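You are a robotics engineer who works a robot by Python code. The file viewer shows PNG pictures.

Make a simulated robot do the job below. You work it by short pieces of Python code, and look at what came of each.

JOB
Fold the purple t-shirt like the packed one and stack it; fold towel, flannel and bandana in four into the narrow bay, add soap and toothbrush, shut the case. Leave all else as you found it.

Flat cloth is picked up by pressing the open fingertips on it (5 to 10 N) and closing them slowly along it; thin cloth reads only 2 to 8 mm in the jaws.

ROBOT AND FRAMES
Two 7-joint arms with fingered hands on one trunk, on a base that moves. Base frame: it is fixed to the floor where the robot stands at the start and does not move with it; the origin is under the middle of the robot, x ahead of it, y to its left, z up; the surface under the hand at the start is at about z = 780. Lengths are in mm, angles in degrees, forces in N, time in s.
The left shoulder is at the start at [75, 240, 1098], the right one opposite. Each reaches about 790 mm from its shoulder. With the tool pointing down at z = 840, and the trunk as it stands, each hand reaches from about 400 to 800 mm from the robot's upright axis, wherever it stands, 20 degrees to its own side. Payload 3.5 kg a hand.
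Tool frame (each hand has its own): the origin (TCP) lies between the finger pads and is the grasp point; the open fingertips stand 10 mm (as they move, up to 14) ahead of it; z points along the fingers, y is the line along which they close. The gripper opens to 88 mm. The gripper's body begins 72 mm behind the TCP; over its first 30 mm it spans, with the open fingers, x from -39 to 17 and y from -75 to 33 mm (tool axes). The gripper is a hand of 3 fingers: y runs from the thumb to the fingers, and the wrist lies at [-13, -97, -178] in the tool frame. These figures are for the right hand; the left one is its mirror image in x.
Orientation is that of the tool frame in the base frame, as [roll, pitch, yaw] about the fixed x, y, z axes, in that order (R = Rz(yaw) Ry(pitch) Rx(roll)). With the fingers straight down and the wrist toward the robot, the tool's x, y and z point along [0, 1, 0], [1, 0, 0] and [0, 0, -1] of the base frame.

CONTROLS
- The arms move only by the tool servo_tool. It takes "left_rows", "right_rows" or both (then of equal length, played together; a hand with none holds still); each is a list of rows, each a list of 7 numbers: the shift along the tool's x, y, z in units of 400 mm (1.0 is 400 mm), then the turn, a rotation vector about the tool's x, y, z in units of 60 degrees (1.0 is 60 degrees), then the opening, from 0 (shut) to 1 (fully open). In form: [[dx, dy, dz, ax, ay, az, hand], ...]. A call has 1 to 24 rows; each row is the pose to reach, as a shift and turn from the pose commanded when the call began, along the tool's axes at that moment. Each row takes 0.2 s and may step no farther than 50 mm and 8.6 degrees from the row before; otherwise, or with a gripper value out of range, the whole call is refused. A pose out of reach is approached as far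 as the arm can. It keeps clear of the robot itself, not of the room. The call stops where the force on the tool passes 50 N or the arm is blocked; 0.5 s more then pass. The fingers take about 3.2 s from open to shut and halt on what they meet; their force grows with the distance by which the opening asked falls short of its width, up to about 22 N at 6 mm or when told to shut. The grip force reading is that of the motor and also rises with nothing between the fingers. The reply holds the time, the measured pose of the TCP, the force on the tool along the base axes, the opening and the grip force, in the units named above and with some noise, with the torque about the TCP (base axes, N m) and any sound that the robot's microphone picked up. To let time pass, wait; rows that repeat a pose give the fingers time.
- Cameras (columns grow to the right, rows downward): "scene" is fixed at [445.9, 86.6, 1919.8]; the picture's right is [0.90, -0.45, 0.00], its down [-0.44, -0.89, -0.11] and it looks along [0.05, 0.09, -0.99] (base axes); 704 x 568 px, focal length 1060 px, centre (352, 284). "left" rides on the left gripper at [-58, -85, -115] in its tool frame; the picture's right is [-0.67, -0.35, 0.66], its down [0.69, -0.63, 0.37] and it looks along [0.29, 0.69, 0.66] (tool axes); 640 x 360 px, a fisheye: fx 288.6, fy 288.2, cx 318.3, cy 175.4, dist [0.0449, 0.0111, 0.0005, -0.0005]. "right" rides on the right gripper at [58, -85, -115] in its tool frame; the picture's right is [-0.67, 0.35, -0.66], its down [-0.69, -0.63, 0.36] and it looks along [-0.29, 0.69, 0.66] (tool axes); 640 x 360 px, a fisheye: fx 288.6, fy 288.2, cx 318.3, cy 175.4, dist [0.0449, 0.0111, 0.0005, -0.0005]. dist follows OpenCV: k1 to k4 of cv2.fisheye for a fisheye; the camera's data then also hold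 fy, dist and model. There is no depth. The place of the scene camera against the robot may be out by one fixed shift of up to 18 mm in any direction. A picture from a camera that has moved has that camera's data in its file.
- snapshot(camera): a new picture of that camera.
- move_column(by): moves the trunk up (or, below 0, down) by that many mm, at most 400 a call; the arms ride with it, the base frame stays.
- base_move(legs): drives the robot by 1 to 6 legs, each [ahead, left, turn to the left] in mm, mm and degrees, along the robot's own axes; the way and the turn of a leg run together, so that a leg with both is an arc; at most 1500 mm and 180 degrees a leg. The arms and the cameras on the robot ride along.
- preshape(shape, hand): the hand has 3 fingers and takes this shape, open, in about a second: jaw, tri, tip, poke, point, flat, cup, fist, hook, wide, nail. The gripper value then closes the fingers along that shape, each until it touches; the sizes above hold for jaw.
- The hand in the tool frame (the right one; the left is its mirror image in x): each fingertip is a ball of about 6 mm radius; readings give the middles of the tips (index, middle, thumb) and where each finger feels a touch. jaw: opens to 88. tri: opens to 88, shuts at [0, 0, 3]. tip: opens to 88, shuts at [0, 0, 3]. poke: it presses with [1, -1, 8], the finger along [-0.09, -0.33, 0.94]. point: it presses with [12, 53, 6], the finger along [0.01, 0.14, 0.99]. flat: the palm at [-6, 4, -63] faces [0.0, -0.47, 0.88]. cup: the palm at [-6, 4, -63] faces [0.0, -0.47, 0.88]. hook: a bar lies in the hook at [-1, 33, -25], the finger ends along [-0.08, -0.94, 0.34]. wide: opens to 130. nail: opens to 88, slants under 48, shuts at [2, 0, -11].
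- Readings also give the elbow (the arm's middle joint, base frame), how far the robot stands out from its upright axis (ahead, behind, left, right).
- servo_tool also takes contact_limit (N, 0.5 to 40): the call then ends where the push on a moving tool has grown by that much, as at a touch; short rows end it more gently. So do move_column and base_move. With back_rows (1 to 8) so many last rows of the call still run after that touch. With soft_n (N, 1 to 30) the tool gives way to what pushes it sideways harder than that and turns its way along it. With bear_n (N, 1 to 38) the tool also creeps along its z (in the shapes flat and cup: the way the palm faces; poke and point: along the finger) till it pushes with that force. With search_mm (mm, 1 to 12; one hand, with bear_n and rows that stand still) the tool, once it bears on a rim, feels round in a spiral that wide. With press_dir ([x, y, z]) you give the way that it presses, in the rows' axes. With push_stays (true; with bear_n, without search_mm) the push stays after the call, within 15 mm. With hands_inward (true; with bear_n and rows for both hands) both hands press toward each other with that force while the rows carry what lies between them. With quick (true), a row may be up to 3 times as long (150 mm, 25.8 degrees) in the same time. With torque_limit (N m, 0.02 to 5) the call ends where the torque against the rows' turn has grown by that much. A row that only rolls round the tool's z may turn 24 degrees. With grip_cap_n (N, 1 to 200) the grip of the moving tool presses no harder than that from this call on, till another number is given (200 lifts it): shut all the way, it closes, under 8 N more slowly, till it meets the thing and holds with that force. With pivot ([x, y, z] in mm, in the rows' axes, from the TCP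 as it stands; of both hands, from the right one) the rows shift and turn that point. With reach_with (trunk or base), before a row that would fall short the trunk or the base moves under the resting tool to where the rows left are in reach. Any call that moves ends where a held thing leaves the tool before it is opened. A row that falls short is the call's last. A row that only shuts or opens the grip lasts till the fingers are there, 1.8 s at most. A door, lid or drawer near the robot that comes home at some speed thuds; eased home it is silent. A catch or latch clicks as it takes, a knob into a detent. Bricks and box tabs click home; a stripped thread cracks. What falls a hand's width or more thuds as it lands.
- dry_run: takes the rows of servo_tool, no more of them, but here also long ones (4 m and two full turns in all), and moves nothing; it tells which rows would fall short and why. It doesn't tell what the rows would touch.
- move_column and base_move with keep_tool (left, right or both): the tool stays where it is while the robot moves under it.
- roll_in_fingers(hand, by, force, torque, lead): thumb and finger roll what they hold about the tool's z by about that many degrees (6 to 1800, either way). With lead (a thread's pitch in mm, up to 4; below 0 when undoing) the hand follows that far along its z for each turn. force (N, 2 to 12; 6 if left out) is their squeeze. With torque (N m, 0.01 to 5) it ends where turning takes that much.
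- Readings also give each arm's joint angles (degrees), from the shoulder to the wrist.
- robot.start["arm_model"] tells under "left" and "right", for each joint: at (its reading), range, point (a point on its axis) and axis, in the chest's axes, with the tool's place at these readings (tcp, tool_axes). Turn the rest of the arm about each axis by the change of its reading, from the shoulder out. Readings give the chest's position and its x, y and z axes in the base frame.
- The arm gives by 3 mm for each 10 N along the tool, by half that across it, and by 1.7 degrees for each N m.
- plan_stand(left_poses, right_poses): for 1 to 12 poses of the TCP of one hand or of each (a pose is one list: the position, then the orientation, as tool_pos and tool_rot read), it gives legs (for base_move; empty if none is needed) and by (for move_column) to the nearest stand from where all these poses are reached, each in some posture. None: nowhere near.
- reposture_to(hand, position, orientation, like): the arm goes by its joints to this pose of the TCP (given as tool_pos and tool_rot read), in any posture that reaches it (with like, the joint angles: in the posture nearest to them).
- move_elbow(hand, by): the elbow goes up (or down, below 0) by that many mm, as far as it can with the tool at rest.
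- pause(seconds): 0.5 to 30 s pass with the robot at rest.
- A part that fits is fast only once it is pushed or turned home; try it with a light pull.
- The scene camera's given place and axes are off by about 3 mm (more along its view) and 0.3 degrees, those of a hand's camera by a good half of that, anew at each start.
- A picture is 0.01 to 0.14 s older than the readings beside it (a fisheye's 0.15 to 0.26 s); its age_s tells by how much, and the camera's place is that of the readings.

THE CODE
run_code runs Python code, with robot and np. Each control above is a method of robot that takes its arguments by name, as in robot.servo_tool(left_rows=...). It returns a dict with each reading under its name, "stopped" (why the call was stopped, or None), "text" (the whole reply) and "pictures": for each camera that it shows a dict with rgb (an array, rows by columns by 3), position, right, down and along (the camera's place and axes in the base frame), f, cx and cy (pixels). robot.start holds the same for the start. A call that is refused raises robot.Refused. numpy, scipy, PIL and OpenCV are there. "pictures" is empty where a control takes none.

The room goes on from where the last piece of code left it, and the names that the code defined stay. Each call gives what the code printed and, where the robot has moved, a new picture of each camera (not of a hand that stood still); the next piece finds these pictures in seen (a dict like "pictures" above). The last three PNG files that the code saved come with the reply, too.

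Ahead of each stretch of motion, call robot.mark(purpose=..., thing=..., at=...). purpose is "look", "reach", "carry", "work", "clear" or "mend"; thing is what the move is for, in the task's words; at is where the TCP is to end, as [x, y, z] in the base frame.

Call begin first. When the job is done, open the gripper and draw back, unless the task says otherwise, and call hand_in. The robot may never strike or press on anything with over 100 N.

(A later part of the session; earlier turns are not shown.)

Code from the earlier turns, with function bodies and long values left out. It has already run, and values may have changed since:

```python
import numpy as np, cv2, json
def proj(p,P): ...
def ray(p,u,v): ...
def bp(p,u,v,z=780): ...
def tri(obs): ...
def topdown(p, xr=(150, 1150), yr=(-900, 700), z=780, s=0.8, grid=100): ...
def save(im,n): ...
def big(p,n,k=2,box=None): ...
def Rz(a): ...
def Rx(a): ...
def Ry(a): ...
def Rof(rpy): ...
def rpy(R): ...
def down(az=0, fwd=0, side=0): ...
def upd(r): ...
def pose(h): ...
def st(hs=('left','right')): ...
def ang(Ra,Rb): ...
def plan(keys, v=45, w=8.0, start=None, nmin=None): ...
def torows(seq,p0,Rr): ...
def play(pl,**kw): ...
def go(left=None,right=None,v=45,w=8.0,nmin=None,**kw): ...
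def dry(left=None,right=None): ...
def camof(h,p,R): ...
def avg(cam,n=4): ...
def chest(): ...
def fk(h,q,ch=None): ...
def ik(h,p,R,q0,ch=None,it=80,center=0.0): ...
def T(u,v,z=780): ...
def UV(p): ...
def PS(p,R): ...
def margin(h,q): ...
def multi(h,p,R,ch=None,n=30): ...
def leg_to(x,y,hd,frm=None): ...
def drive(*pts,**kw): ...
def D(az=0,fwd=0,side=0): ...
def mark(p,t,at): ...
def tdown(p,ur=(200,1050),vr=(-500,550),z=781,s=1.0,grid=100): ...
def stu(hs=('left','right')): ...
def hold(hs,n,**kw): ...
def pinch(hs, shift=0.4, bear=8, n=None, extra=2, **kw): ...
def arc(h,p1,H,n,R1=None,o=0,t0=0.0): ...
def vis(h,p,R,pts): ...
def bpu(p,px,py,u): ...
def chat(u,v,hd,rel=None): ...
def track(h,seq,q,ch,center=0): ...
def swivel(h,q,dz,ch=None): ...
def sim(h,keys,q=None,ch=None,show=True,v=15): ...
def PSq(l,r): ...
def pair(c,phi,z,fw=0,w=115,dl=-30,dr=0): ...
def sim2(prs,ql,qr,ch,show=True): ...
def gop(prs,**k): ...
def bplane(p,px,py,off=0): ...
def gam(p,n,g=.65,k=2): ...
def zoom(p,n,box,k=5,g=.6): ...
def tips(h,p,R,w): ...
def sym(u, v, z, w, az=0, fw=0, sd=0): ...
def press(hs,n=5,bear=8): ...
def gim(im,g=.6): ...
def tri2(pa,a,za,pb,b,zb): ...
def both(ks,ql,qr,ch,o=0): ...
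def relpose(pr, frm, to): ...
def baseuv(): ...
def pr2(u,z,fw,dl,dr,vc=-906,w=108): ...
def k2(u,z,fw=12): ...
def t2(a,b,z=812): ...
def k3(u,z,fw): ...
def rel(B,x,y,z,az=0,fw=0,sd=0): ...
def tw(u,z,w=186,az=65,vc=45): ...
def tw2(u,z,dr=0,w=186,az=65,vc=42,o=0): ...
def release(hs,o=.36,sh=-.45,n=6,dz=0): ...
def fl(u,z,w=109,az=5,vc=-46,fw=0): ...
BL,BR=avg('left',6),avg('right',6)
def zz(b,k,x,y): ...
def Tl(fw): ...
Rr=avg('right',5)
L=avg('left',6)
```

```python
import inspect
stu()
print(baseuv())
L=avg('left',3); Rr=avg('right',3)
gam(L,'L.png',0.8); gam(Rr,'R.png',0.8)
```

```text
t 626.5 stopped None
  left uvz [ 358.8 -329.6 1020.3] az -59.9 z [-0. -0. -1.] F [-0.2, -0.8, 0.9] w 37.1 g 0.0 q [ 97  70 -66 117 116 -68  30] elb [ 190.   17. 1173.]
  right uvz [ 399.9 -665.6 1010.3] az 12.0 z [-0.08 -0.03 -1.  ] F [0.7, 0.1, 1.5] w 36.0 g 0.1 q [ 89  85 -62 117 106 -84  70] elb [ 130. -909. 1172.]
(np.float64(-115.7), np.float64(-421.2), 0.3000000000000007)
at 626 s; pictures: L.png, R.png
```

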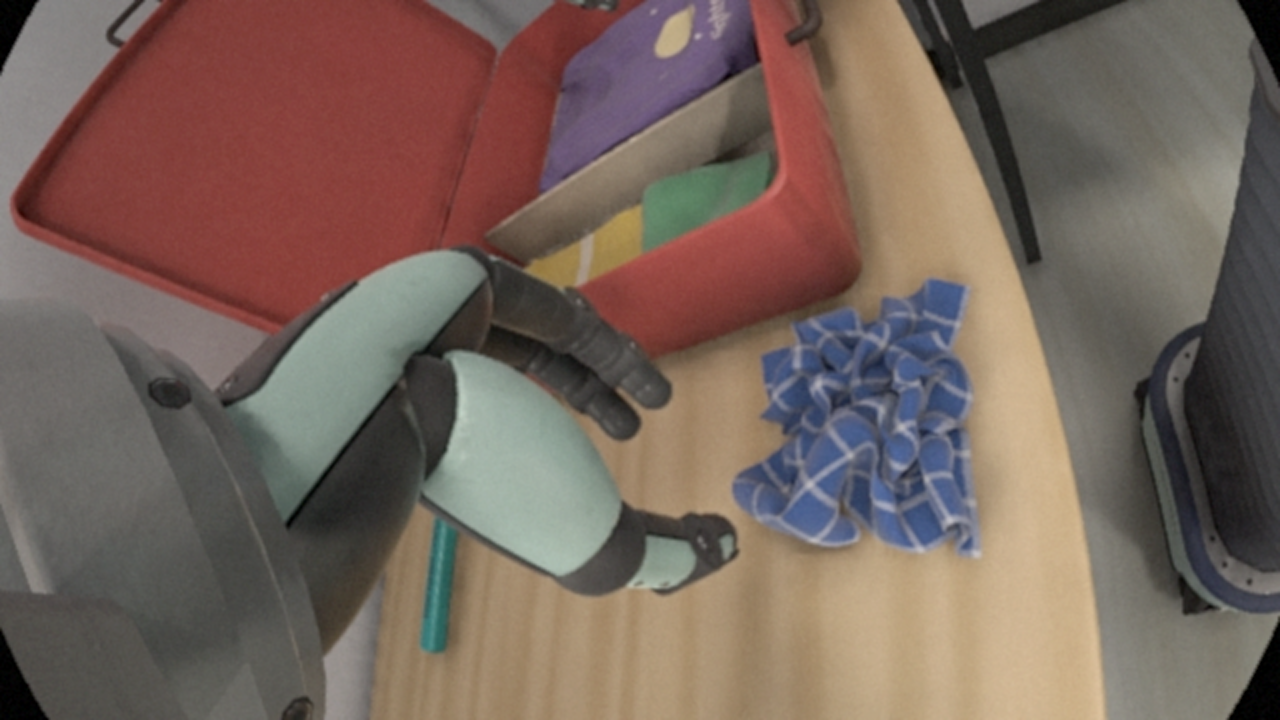

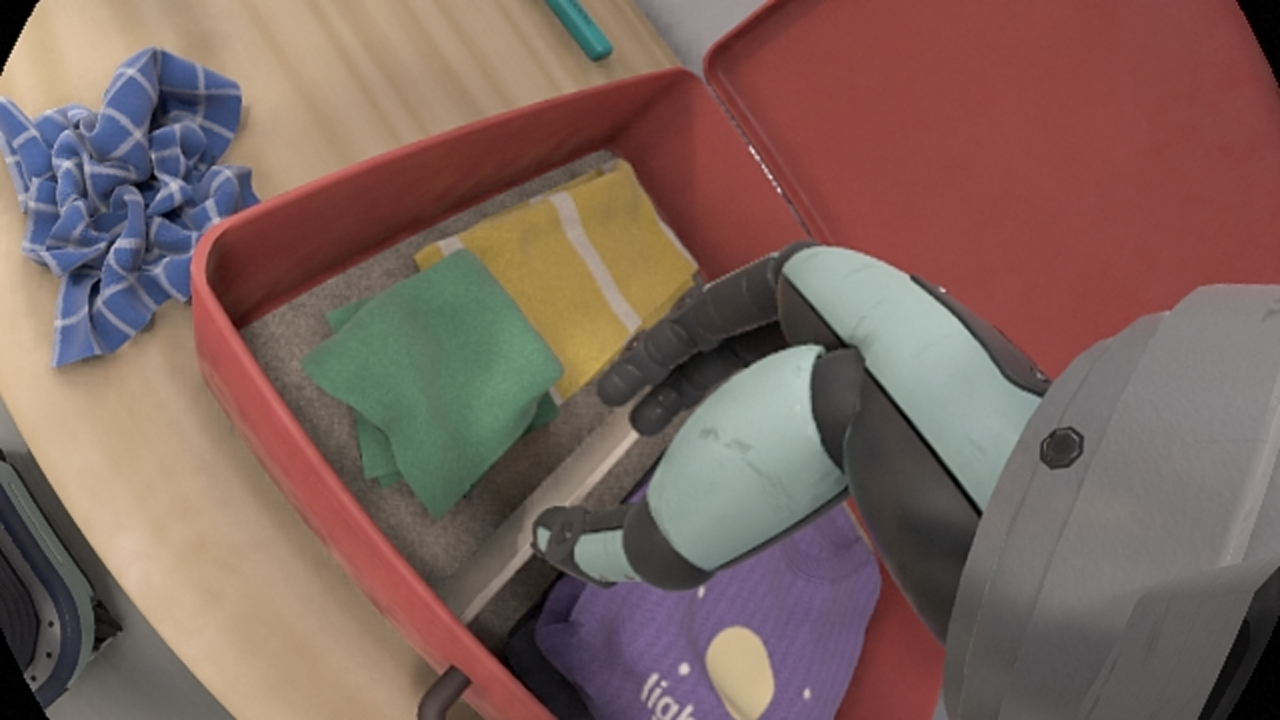

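```python
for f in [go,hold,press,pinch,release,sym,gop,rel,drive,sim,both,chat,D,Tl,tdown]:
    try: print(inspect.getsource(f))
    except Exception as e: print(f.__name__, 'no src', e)
a=tdown(L,(250,520),(-540,-280),785,3.0,50); b=tdown(Rr,(250,520),(-540,-280),785,3.0,50)
print(type(a), getattr(a,'shape',None))
```

```text
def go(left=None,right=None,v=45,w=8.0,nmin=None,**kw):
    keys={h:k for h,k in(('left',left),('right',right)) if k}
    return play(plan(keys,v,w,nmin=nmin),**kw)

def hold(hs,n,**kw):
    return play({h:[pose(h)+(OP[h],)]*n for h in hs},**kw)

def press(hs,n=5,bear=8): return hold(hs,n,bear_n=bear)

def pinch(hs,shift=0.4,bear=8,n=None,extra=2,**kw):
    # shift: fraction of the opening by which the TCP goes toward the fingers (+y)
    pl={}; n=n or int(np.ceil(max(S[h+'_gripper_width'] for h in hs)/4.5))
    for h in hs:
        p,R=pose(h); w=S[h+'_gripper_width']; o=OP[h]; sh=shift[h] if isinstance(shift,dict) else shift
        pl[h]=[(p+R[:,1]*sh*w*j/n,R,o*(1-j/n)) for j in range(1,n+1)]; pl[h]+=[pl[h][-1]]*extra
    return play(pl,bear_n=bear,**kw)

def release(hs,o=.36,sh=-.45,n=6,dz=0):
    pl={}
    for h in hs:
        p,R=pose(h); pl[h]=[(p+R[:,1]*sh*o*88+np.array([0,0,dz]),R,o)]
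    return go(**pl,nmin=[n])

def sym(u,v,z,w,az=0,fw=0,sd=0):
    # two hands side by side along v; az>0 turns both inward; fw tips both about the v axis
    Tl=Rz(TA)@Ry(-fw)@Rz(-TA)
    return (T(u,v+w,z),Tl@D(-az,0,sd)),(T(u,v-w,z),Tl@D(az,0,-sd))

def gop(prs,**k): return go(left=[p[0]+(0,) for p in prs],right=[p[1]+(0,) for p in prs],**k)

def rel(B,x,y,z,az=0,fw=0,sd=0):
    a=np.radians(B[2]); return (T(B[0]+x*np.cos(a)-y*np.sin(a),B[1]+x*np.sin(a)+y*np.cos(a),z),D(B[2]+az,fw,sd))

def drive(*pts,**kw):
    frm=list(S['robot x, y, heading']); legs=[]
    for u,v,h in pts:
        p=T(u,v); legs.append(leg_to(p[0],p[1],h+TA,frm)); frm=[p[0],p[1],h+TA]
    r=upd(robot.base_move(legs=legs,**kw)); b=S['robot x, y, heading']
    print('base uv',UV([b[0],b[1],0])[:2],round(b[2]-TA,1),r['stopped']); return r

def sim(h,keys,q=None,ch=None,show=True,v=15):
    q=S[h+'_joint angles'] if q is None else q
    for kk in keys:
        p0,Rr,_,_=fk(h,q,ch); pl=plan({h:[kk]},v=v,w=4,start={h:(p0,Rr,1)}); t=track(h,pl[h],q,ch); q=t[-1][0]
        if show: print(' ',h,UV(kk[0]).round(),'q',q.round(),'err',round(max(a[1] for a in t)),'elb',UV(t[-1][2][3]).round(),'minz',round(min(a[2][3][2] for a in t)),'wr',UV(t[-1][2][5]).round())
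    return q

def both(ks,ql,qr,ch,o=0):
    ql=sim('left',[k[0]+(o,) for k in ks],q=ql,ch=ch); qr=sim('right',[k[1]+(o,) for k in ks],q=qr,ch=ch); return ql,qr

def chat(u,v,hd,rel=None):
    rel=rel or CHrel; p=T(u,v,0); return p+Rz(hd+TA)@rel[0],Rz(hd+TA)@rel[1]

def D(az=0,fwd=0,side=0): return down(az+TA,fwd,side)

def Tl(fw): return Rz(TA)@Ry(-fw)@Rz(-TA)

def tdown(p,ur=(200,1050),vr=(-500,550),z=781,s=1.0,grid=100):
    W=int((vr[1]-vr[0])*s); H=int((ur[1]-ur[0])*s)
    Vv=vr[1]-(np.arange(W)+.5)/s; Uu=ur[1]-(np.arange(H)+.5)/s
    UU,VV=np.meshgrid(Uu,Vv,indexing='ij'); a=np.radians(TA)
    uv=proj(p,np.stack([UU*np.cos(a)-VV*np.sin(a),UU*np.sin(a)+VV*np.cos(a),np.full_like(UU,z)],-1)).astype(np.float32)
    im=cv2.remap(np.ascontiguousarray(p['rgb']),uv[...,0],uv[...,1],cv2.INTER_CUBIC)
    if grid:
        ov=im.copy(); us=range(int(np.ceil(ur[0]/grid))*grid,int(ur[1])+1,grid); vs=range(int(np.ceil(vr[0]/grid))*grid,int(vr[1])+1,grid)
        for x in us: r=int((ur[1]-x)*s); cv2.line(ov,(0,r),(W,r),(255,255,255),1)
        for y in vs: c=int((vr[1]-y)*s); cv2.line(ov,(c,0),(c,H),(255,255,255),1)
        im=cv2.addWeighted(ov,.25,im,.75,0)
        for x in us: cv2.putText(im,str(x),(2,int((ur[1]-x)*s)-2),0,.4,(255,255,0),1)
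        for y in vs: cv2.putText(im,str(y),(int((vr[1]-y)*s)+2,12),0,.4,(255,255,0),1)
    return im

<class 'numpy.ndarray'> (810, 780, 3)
at 626 s; pictures: none, as the robot has not moved
```

```python
from PIL import Image
Image.fromarray(np.hstack([a,b])).save('td.png')
```

```text
at 626 s; pictures: td.png
```

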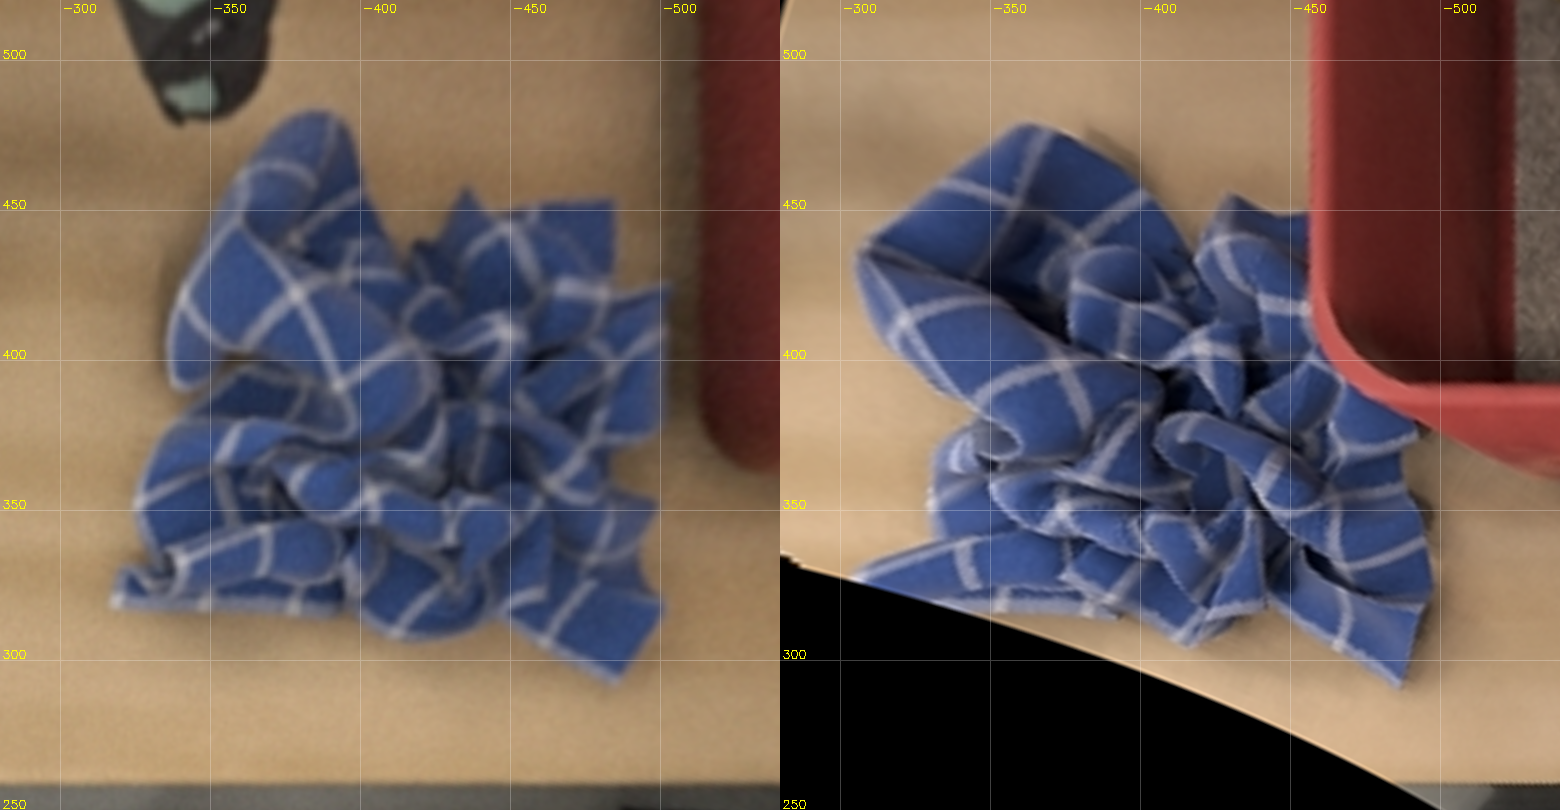

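```python
mark('reach','bandana',T(325,-403,791))
RL=D(-15); RR_=D(22)
r=go(left=[(T(340,-331,950),D(-25,-4),.27),(T(332,-331,860),RL,.27),(T(332,-331,812),RL,.27)],
     right=[(T(335,-505,965),D(20,-4),.27),(T(318,-476,900),RR_,.27),(T(318,-476,812),RR_,.27)])
stu()
L=avg('left',2); Rr=avg('right',2)
gam(L,'L.png',0.8); gam(Rr,'R.png',0.8)
```

```text
t 629.7 stopped None
  left uvz [ 333.8 -330.7  811.7] az -15.1 z [ 0.  0. -1.] F [-2.1, -1.3, 2.1] w 22.1 g 0.1 q [ 83  55 -89 128  57 -83 114] elb [ 227.  -20. 1079.]
  right uvz [ 316.7 -475.5  811.5] az 21.7 z [-0.  0. -1.] F [0.8, -0.3, 1.3] w 24.1 g 0.0 q [ 77  50 -81 128  58 -88 108] elb [ 230. -807. 1042.]
at 630 s; pictures: scene, right, left, L.png, R.png
```

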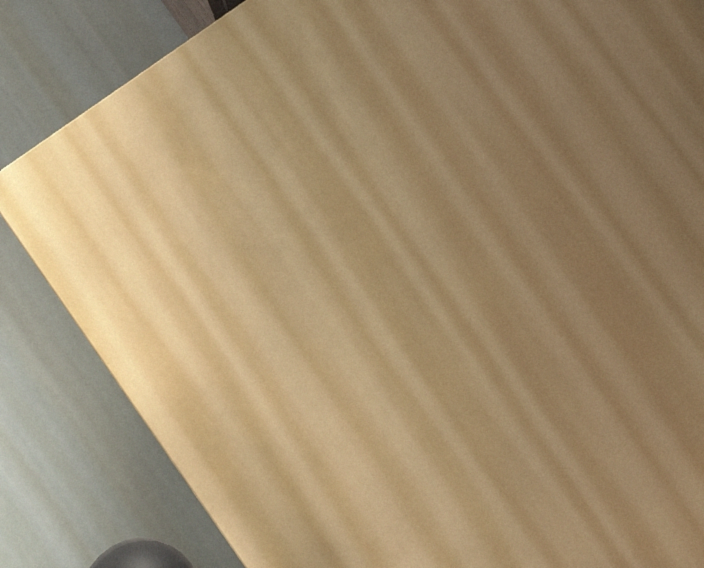

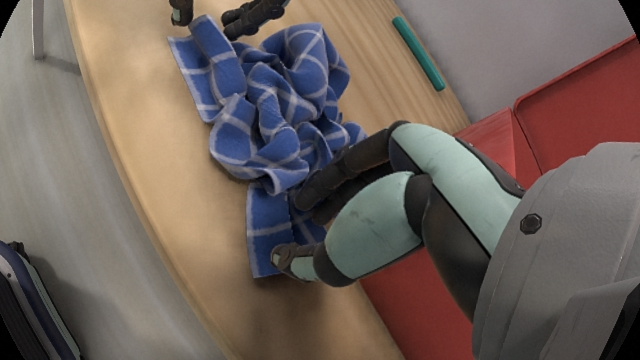

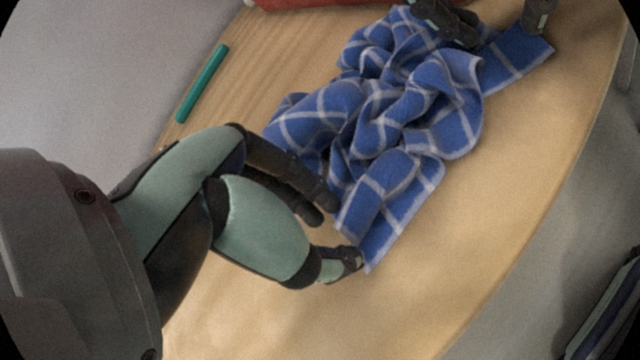

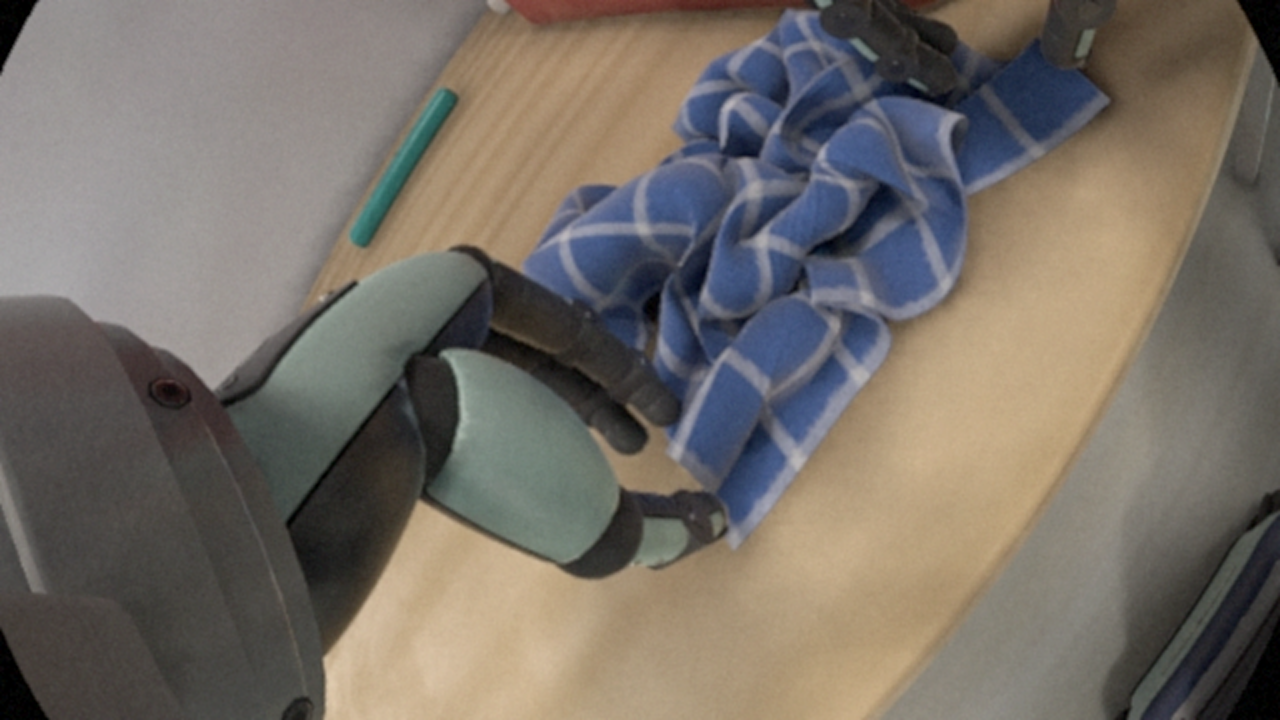

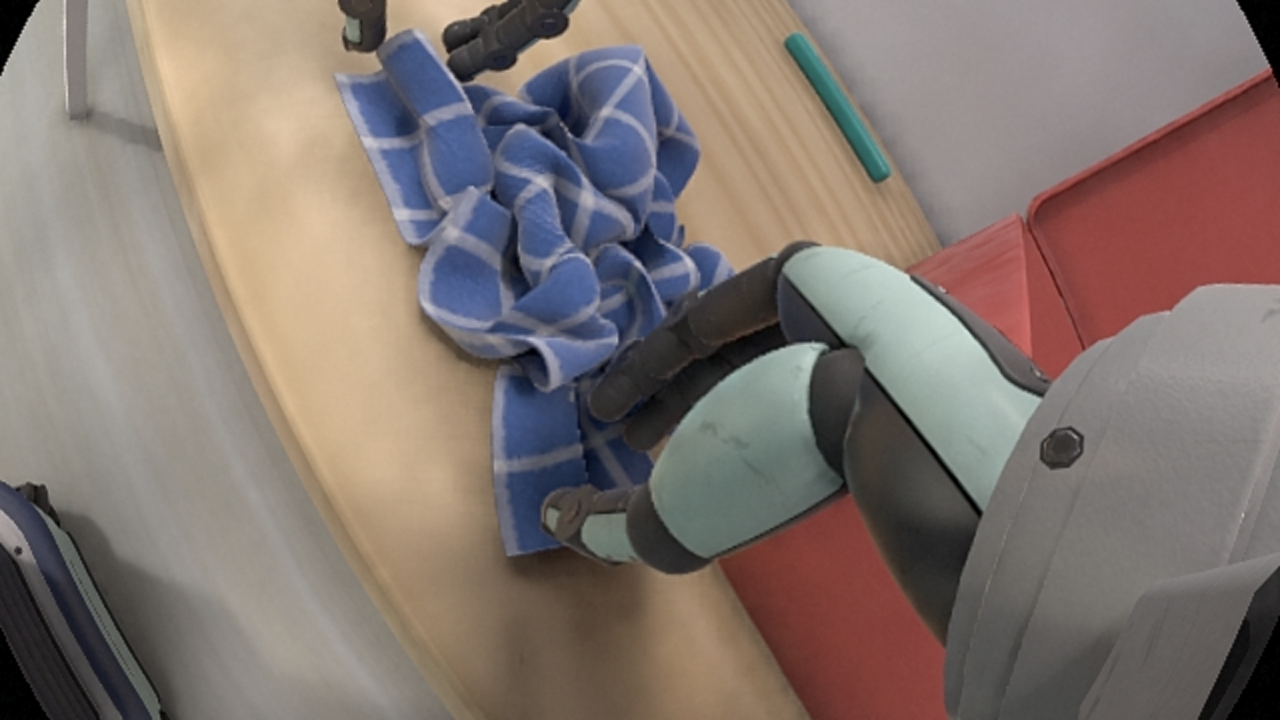

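```python
def t2(a,b): 
    x=tri([(L,a[0]/2,a[1]/2),(Rr,b[0]/2,b[1]/2)]); return x
for n,a_,b_ in [('b3',(735,547),(336,75)),('roll back',(668,445),(415,30)),('roll front',(712,490),(380,52)),('b2',(1110,100),(507,555)),('kink',(1038,40),(600,545))]:
    x=t2(a_,b_); print(n, x if not isinstance(x,tuple) else (UV(x[0]).round(),x[1:]))
a=tdown(L,(270,400),(-530,-290),783,4.0,25); b=tdown(Rr,(270,400),(-530,-290),783,4.0,25)
Image.fromarray(np.vstack([a,b])).save('td.png')
```

```text
b3 (array([ 319., -317.,  778.]), (array([0.1, 0.1]),))
roll back (array([ 326., -336.,  819.]), (array([1.9, 1.9]),))
roll front (array([ 320., -332.,  804.]), (array([0.1, 0.1]),))
b2 (array([ 290., -485.,  784.]), (array([0., 0.]),))
kink (array([ 318., -500.,  787.]), (array([0.9, 0.9]),))
at 630 s; pictures: td.png
```

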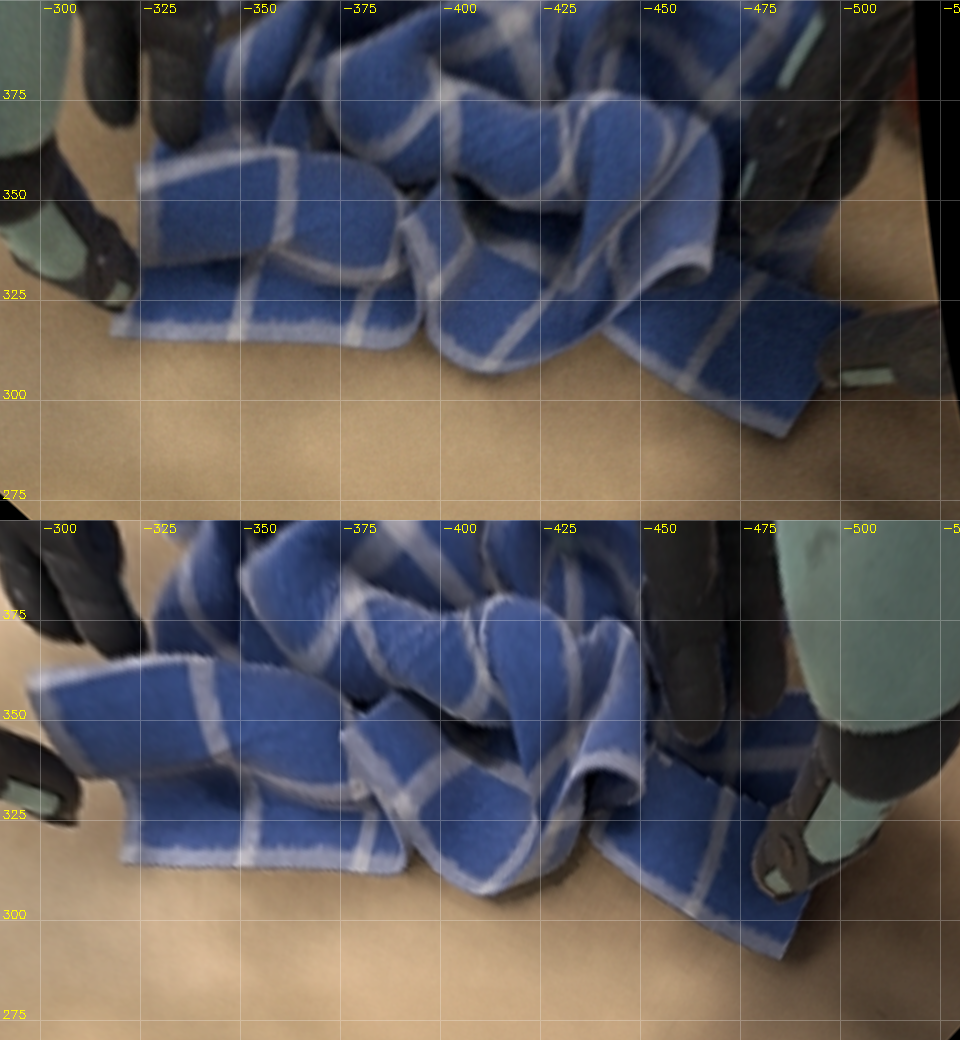

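```python
kl=[(T(328,-328,842),D(-25),.28),(T(300,-342,830),D(-85),.28),(T(301,-342,803),D(-85),.28),(T(324,-342,796),D(-85),.28)]
q=sim('left',kl+[(T(324,-342,790),D(-85),0),(T(360,-270,1000),D(-60,-5),0),(T(350,-250,1180),D(-45,-5),0)])
kr=[(T(314,-476,812),D(30),.28),(T(314,-476,796),D(30),.28)]
q=sim('right',kr+[(T(314,-476,790),D(30),0),(T(340,-480,1000),D(40,-5),0),(T(350,-540,1180),D(45,-5),0)])
```

```text
left [ 328. -328.  842.] q [ 86.  61. -88. 131.  59. -73. 100.] err 0 elb [ 216.   -3. 1105.] minz 1088 wr [ 246. -276. 1020.]
  left [ 300. -342.  830.] q [  95.   63. -100.  119.  104.  -31.  -10.] err 0 elb [ 216.   -5. 1141.] minz 1106 wr [ 304. -244. 1008.]
  left [ 301. -342.  803.] q [  92.   61. -101.  116.  100.  -29.  -10.] err 0 elb [ 221.  -10. 1124.] minz 1124 wr [ 305. -244.  981.]
  left [ 324. -342.  796.] q [ 91.  59. -99. 111. 107. -30. -18.] err 0 elb [ 225.  -16. 1114.] minz 1114 wr [ 328. -244.  974.]
  left [ 324. -342.  790.] q [  90.   58. -100.  110.  107.  -30.  -19.] err 0 elb [ 226.  -17. 1110.] minz 1110 wr [ 328. -244.  968.]
  left [ 360. -270. 1000.] q [119.  79. -99. 116. 127. -53.   9.] err 0 elb [ 152.   26. 1236.] minz 1121 wr [ 330. -193. 1186.]
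  left [ 350. -250. 1180.] q [142.  81. -98. 104. 147. -81.  30.] err 0 elb [ 109.   18. 1296.] minz 1242 wr [ 301. -184. 1366.]
  right [ 314. -476.  812.] q [ 77.  52. -81. 128.  56. -79.  96.] err 0 elb [ 226. -817. 1046.] minz 1043 wr [ 236. -536.  990.]
  right [ 314. -476.  796.] q [ 75.  51. -82. 126.  53. -78.  96.] err 0 elb [ 224. -816. 1035.] minz 1035 wr [ 236. -536.  974.]
  right [ 314. -476.  790.] q [ 74.  51. -83. 126.  52. -77.  96.] err 0 elb [ 223. -815. 1031.] minz 1031 wr [ 236. -536.  968.]
  right [ 340. -480. 1000.] q [102.  62. -71. 122. 103. -78.  70.] err 0 elb [ 221. -822. 1182.] minz 1042 wr [ 286. -542. 1186.]
  right [ 350. -540. 1180.] q [118.  71. -64. 103. 139. -96.  50.] err 0 elb [ 176. -839. 1252.] minz 1189 wr [ 301. -606. 1366.]
at 630 s; pictures: none, as the robot has not moved
```

```python
mark('reach','bandana',T(320,-409,791))
r=go(left=kl,right=[(T(316,-476,812),D(23),.28),(T(314,-476,812),D(30),.28),(T(314,-476,803),D(30),.28),(T(314,-476,795),D(30),.28)])
stu()
r=press(['left','right'],7,8); stu()
L=avg('left',2); Rr=avg('right',2)
gam(L,'L.png',0.8); gam(Rr,'R.png',0.8)
```

```text
t 632.7 stopped None
  left uvz [ 323.3 -341.3  796.3] az -84.7 z [-0. -0. -1.] F [-1.7, -1.9, 3.1] w 23.1 g 0.1 q [ 90  59 -99 112 106 -31 -16] elb [ 223.  -12. 1114.]
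  right uvz [ 314.6 -476.5  795.2] az 30.3 z [-0.   -0.01 -1.  ] F [0.4, -0.4, 0.9] w 24.1 g 0.1 q [ 74  52 -82 127  54 -78  96] elb [ 223. -816. 1036.]
t 634.6 stopped None
  left uvz [ 323.3 -341.7  790.6] az -84.6 z [-0. -0. -1.] F [-1.4, -0.1, 4.9] w 25.2 g 0.1 q [ 90  59 -99 111 105 -30 -16] elb [ 224.  -14. 1110.]
  right uvz [ 314.7 -475.4  791.1] az 30.2 z [ 0.01 -0.   -1.  ] F [0.6, -1.3, 7.4] w 23.5 g 0.1 q [ 74  51 -82 126  52 -78  96] elb [ 222. -815. 1031.]
at 635 s; pictures: scene, right, left, L.png, R.png
```

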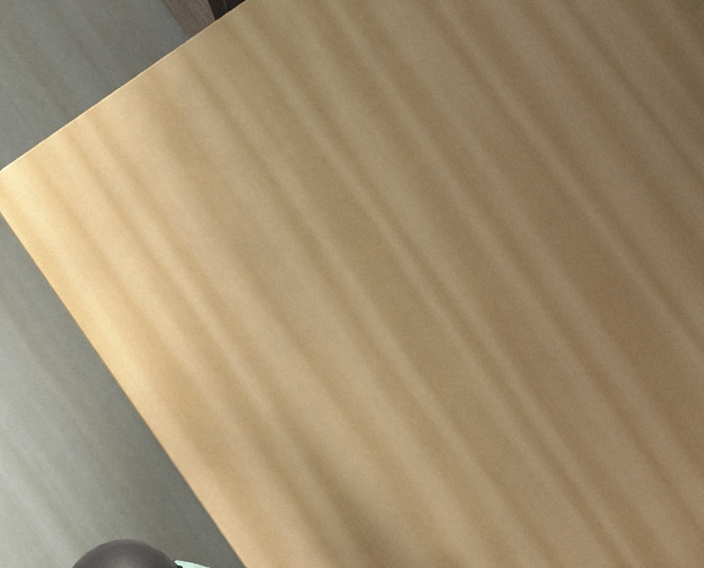

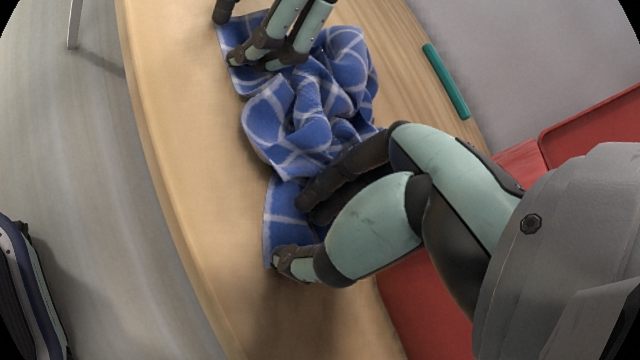

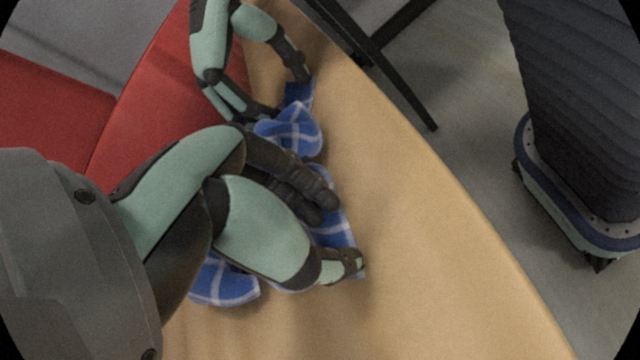

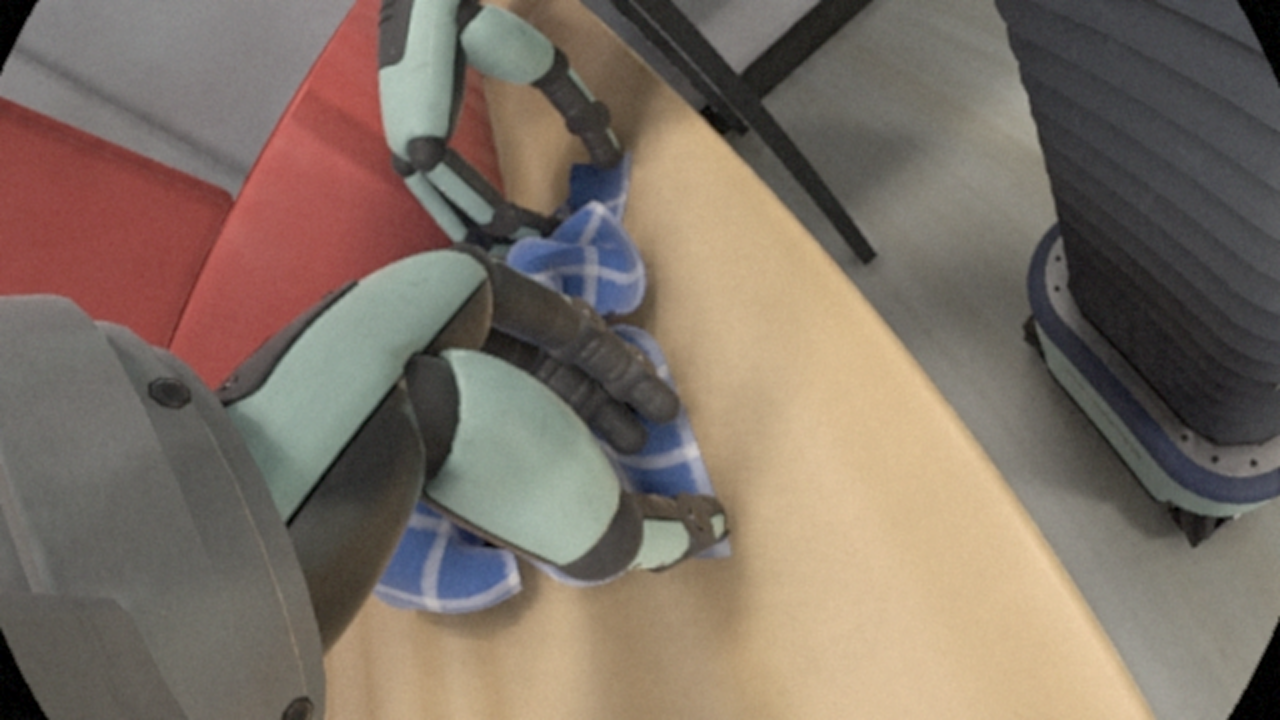

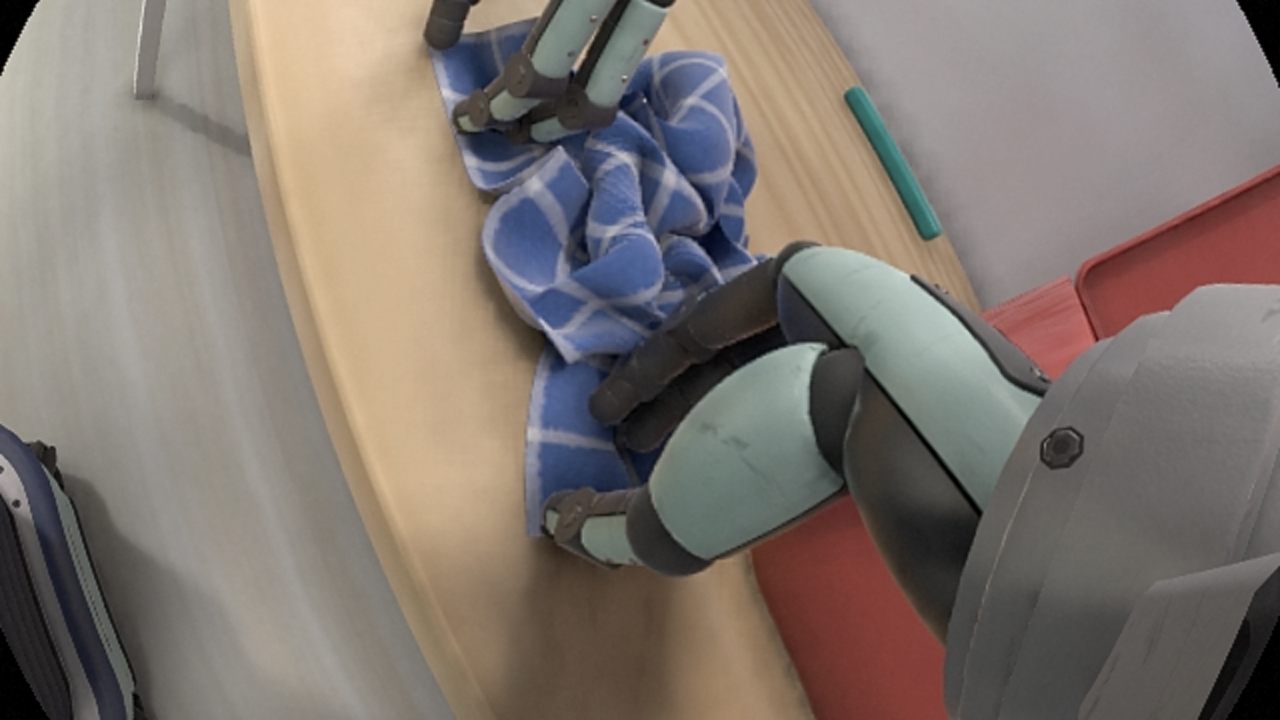

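```python
mark('work','bandana',T(320,-409,791))
r=press(['left','right'],3,8); stu()
r=pinch(['left','right'],0.4,8); stu()
pl,Rl=pose('left'); pr,Rr_=pose('right')
mark('carry','bandana',T(325,-409,850))
r=go(left=[(pl+[0,0,25],Rl,0),(T(326,-338,860),D(-78),0)],right=[(pr+[0,0,25],Rr_,0),(T(320,-470,860),D(33),0)],v=25)
stu()
L=avg('left',2); Rr=avg('right',2)
gam(L,'L.png',0.8); gam(Rr,'R.png',0.8)
```

```text
t 635.4 stopped None
  left uvz [ 323.3 -342.1  790.7] az -84.7 z [ 0. -0. -1.] F [-2.4, -1.5, 9.1] w 23.5 g 0.0 q [ 90  59 -99 111 105 -30 -16] elb [ 224.  -14. 1109.]
  right uvz [ 314.1 -476.   790.8] az 30.2 z [ 0.01 -0.   -1.  ] F [0.8, -1.5, 8.8] w 24.5 g 0.1 q [ 74  51 -82 126  52 -78  96] elb [ 222. -815. 1031.]
t 637.5 stopped None
  left uvz [ 324.1 -352.   787.9] az -84.6 z [ 0. -0. -1.] F [0.2, -1.8, 8.6] w 2.7 g 22.2 q [ 90  57 -99 110 103 -30 -14] elb [ 230.  -22. 1107.]
  right uvz [ 321.8 -470.5  789.9] az 30.3 z [ 0. -0. -1.] F [-0.8, 0.9, 7.3] w 7.1 g 21.7 q [ 74  50 -82 124  53 -77  94] elb [ 225. -810. 1031.]
STOPPED: stopped in row 3 (left hand): the held thing left the tool; the commanded pose is now the measured one
t 638.6 stopped stopped in row 3 (left hand): the held thing left the tool; the commanded pose is now the measured one
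  left uvz [ 325.8 -340.3  846.6] az -79.8 z [ 0. -0. -1.] F [-0.9, -1.5, 1.6] w 0.0 g 14.2 q [ 97  64 -98 117 104 -33  -4] elb [ 213.   -4. 1148.]
  right uvz [ 322.3 -470.6  846.4] az 32.4 z [ 0. -0. -1.] F [0.2, 0.6, 0.3] w 7.1 g 21.6 q [ 81  54 -78 129  64 -79  92] elb [ 230. -817. 1071.]
at 639 s; pictures: scene, right, left, L.png, R.png
```

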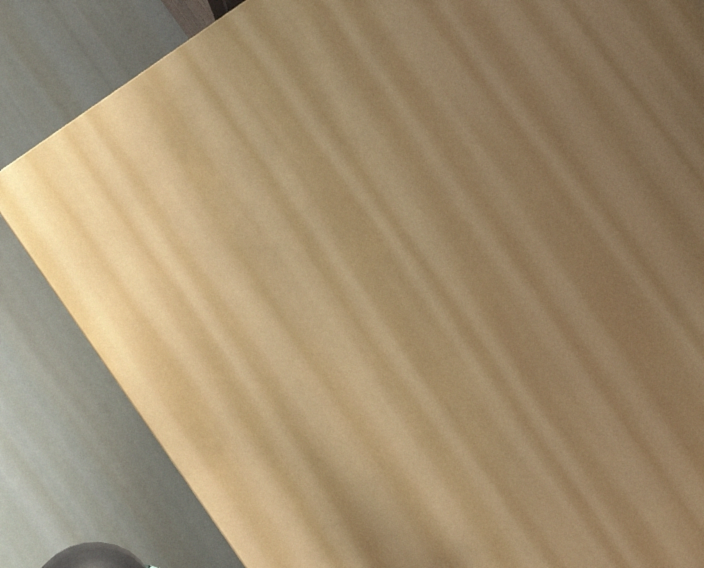

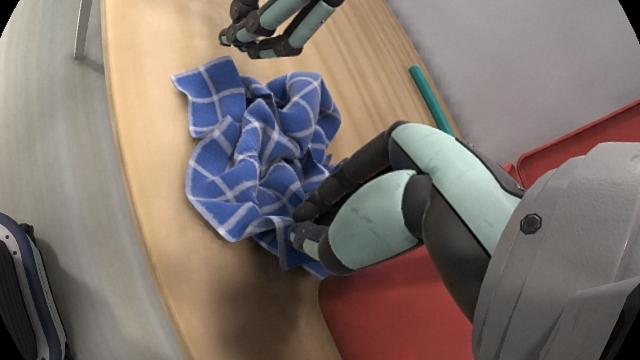

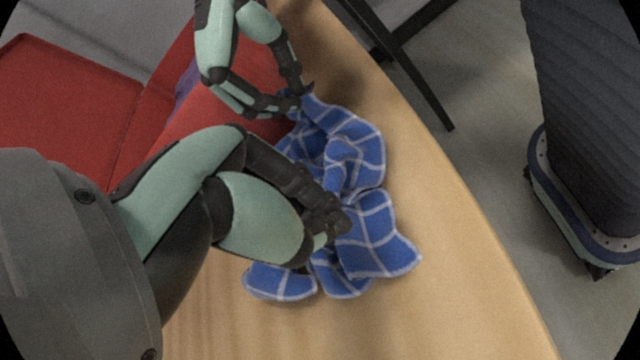

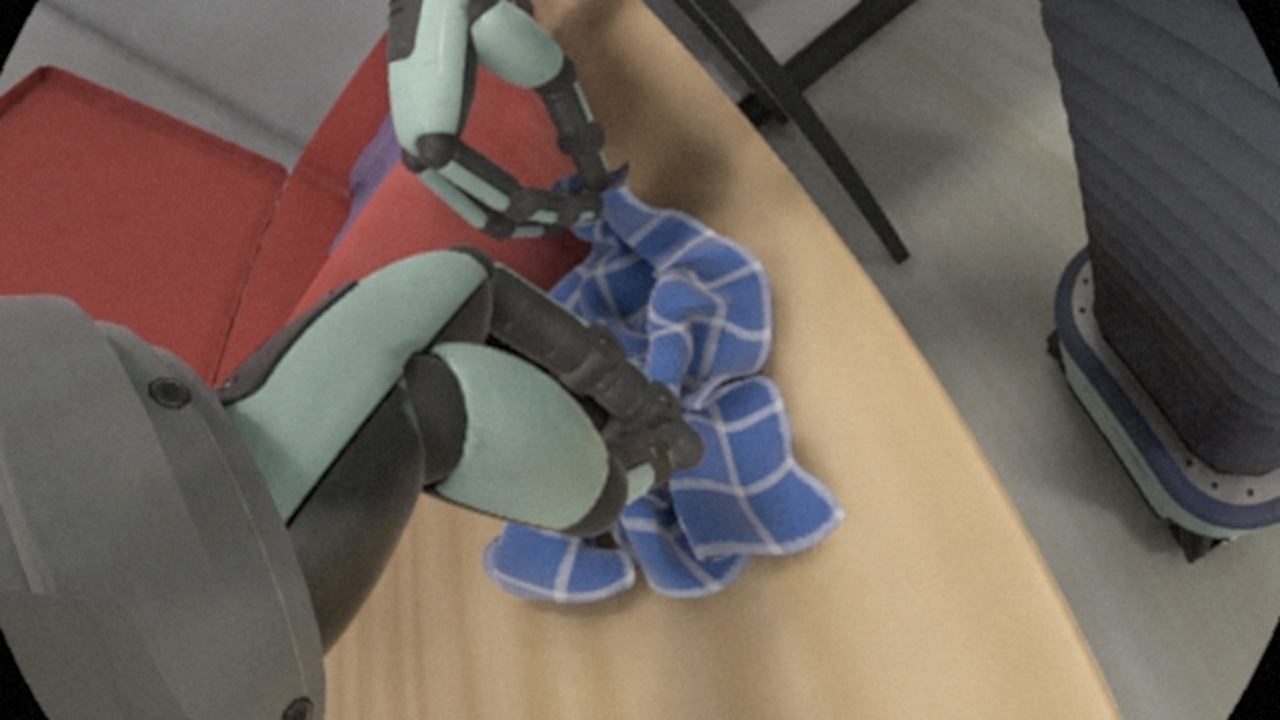

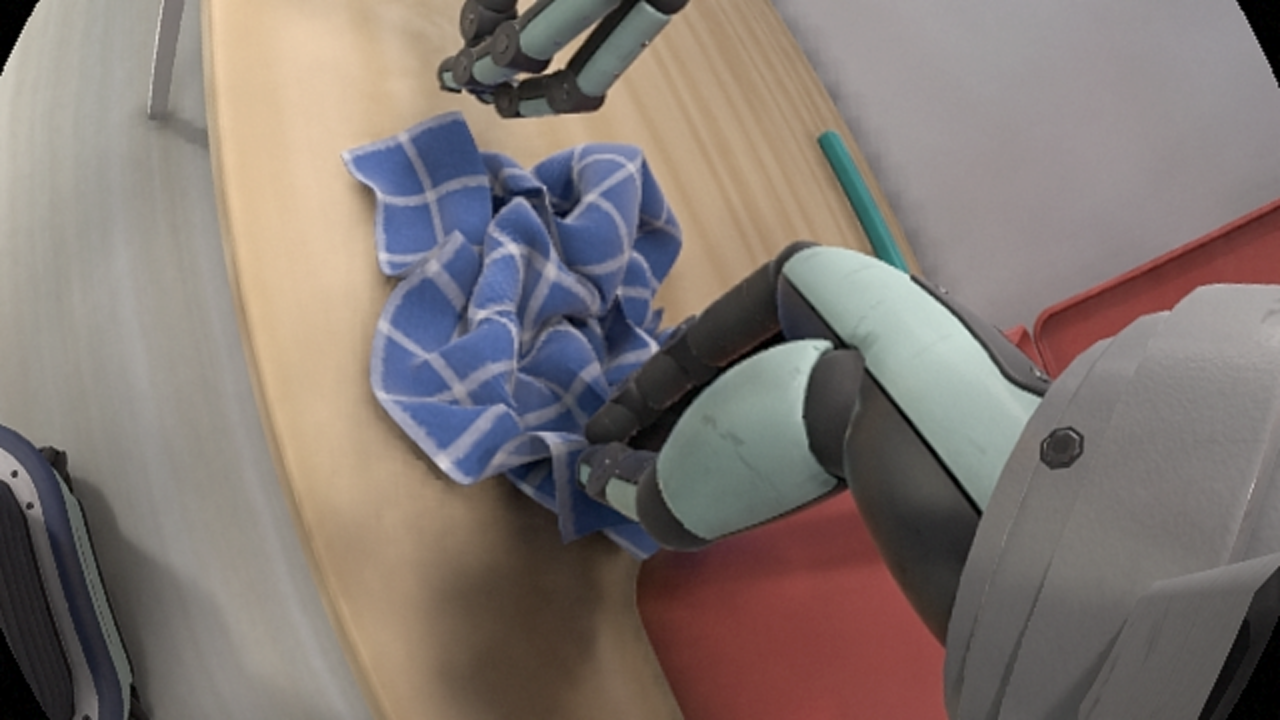

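```python
for n,a_,b_ in [('b3',(843,516),(343,155)),('left-back',(700,558),(458,113)),('near-right',(772,380),(385,272)),('cross1',(744,491),(432,193)),('edge1',(775,553),(403,135)),('edge2',(795,463),(378,192))]:
    x=t2(a_,b_); print(n, x)
a=tdown(L,(270,420),(-530,-290),790,4.0,25); b=tdown(Rr,(270,420),(-530,-290),790,4.0,25)
Image.fromarray(np.vstack([a,b])).save('td.png')
```

```text
b3 (array([ 355. , -271.8,  777.8]), array([0.4, 0.4]))
left-back (array([ 393.4, -265.5,  808.2]), array([0.6, 0.6]))
near-right (array([ 365.4, -327.9,  784.1]), array([0.2, 0.2]))
cross1 (array([ 387.6, -290.9,  785.1]), array([1.2, 1.2]))
edge1 (array([ 377.6, -264.8,  788.1]), array([0.2, 0.2]))
edge2 (array([ 365.2, -293.5,  784.8]), array([0.3, 0.3]))
at 639 s; pictures: td.png
```

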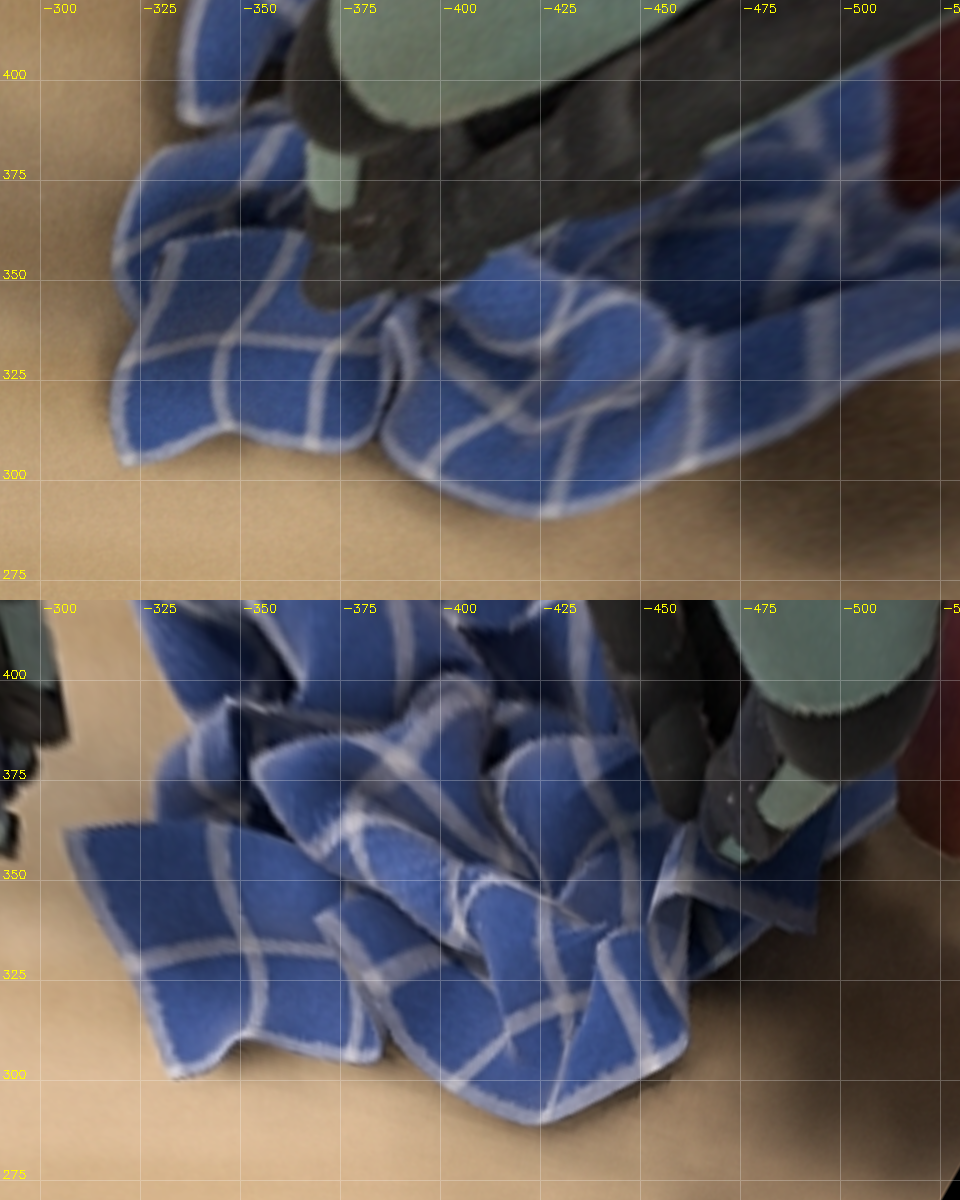

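```python
mark('mend','bandana',T(329,-342,791))
r=go(left=[(T(318,-337,825),D(-40),.3),(T(319,-339,803),D(-40),.3),(T(329,-342,794),D(-40),.3)],nmin=[5,2,2])
stu(['left'])
r=press(['left'],7,8); stu(['left'])
L=avg('left',2); Rr=avg('right',2)
gam(L,'L.png',0.8); gam(Rr,'R.png',0.8)
```

```text
t 641.3 stopped None
  left uvz [ 328.2 -342.1  794.1] az -40.0 z [ 0.  0. -1.] F [-0.8, -0.6, 3.5] w 27.5 g 0.1 q [ 84  58 -93 124  50 -56  82] elb [ 218.   -9. 1086.]
t 643.2 stopped None
  left uvz [ 327.7 -342.8  790.6] az -40.0 z [ 0. -0. -1.] F [-1.2, -1.9, 5.9] w 27.5 g 0.0 q [ 83  58 -93 124  49 -56  82] elb [ 218.   -9. 1082.]
at 643 s; pictures: scene, left, L.png, R.png
```

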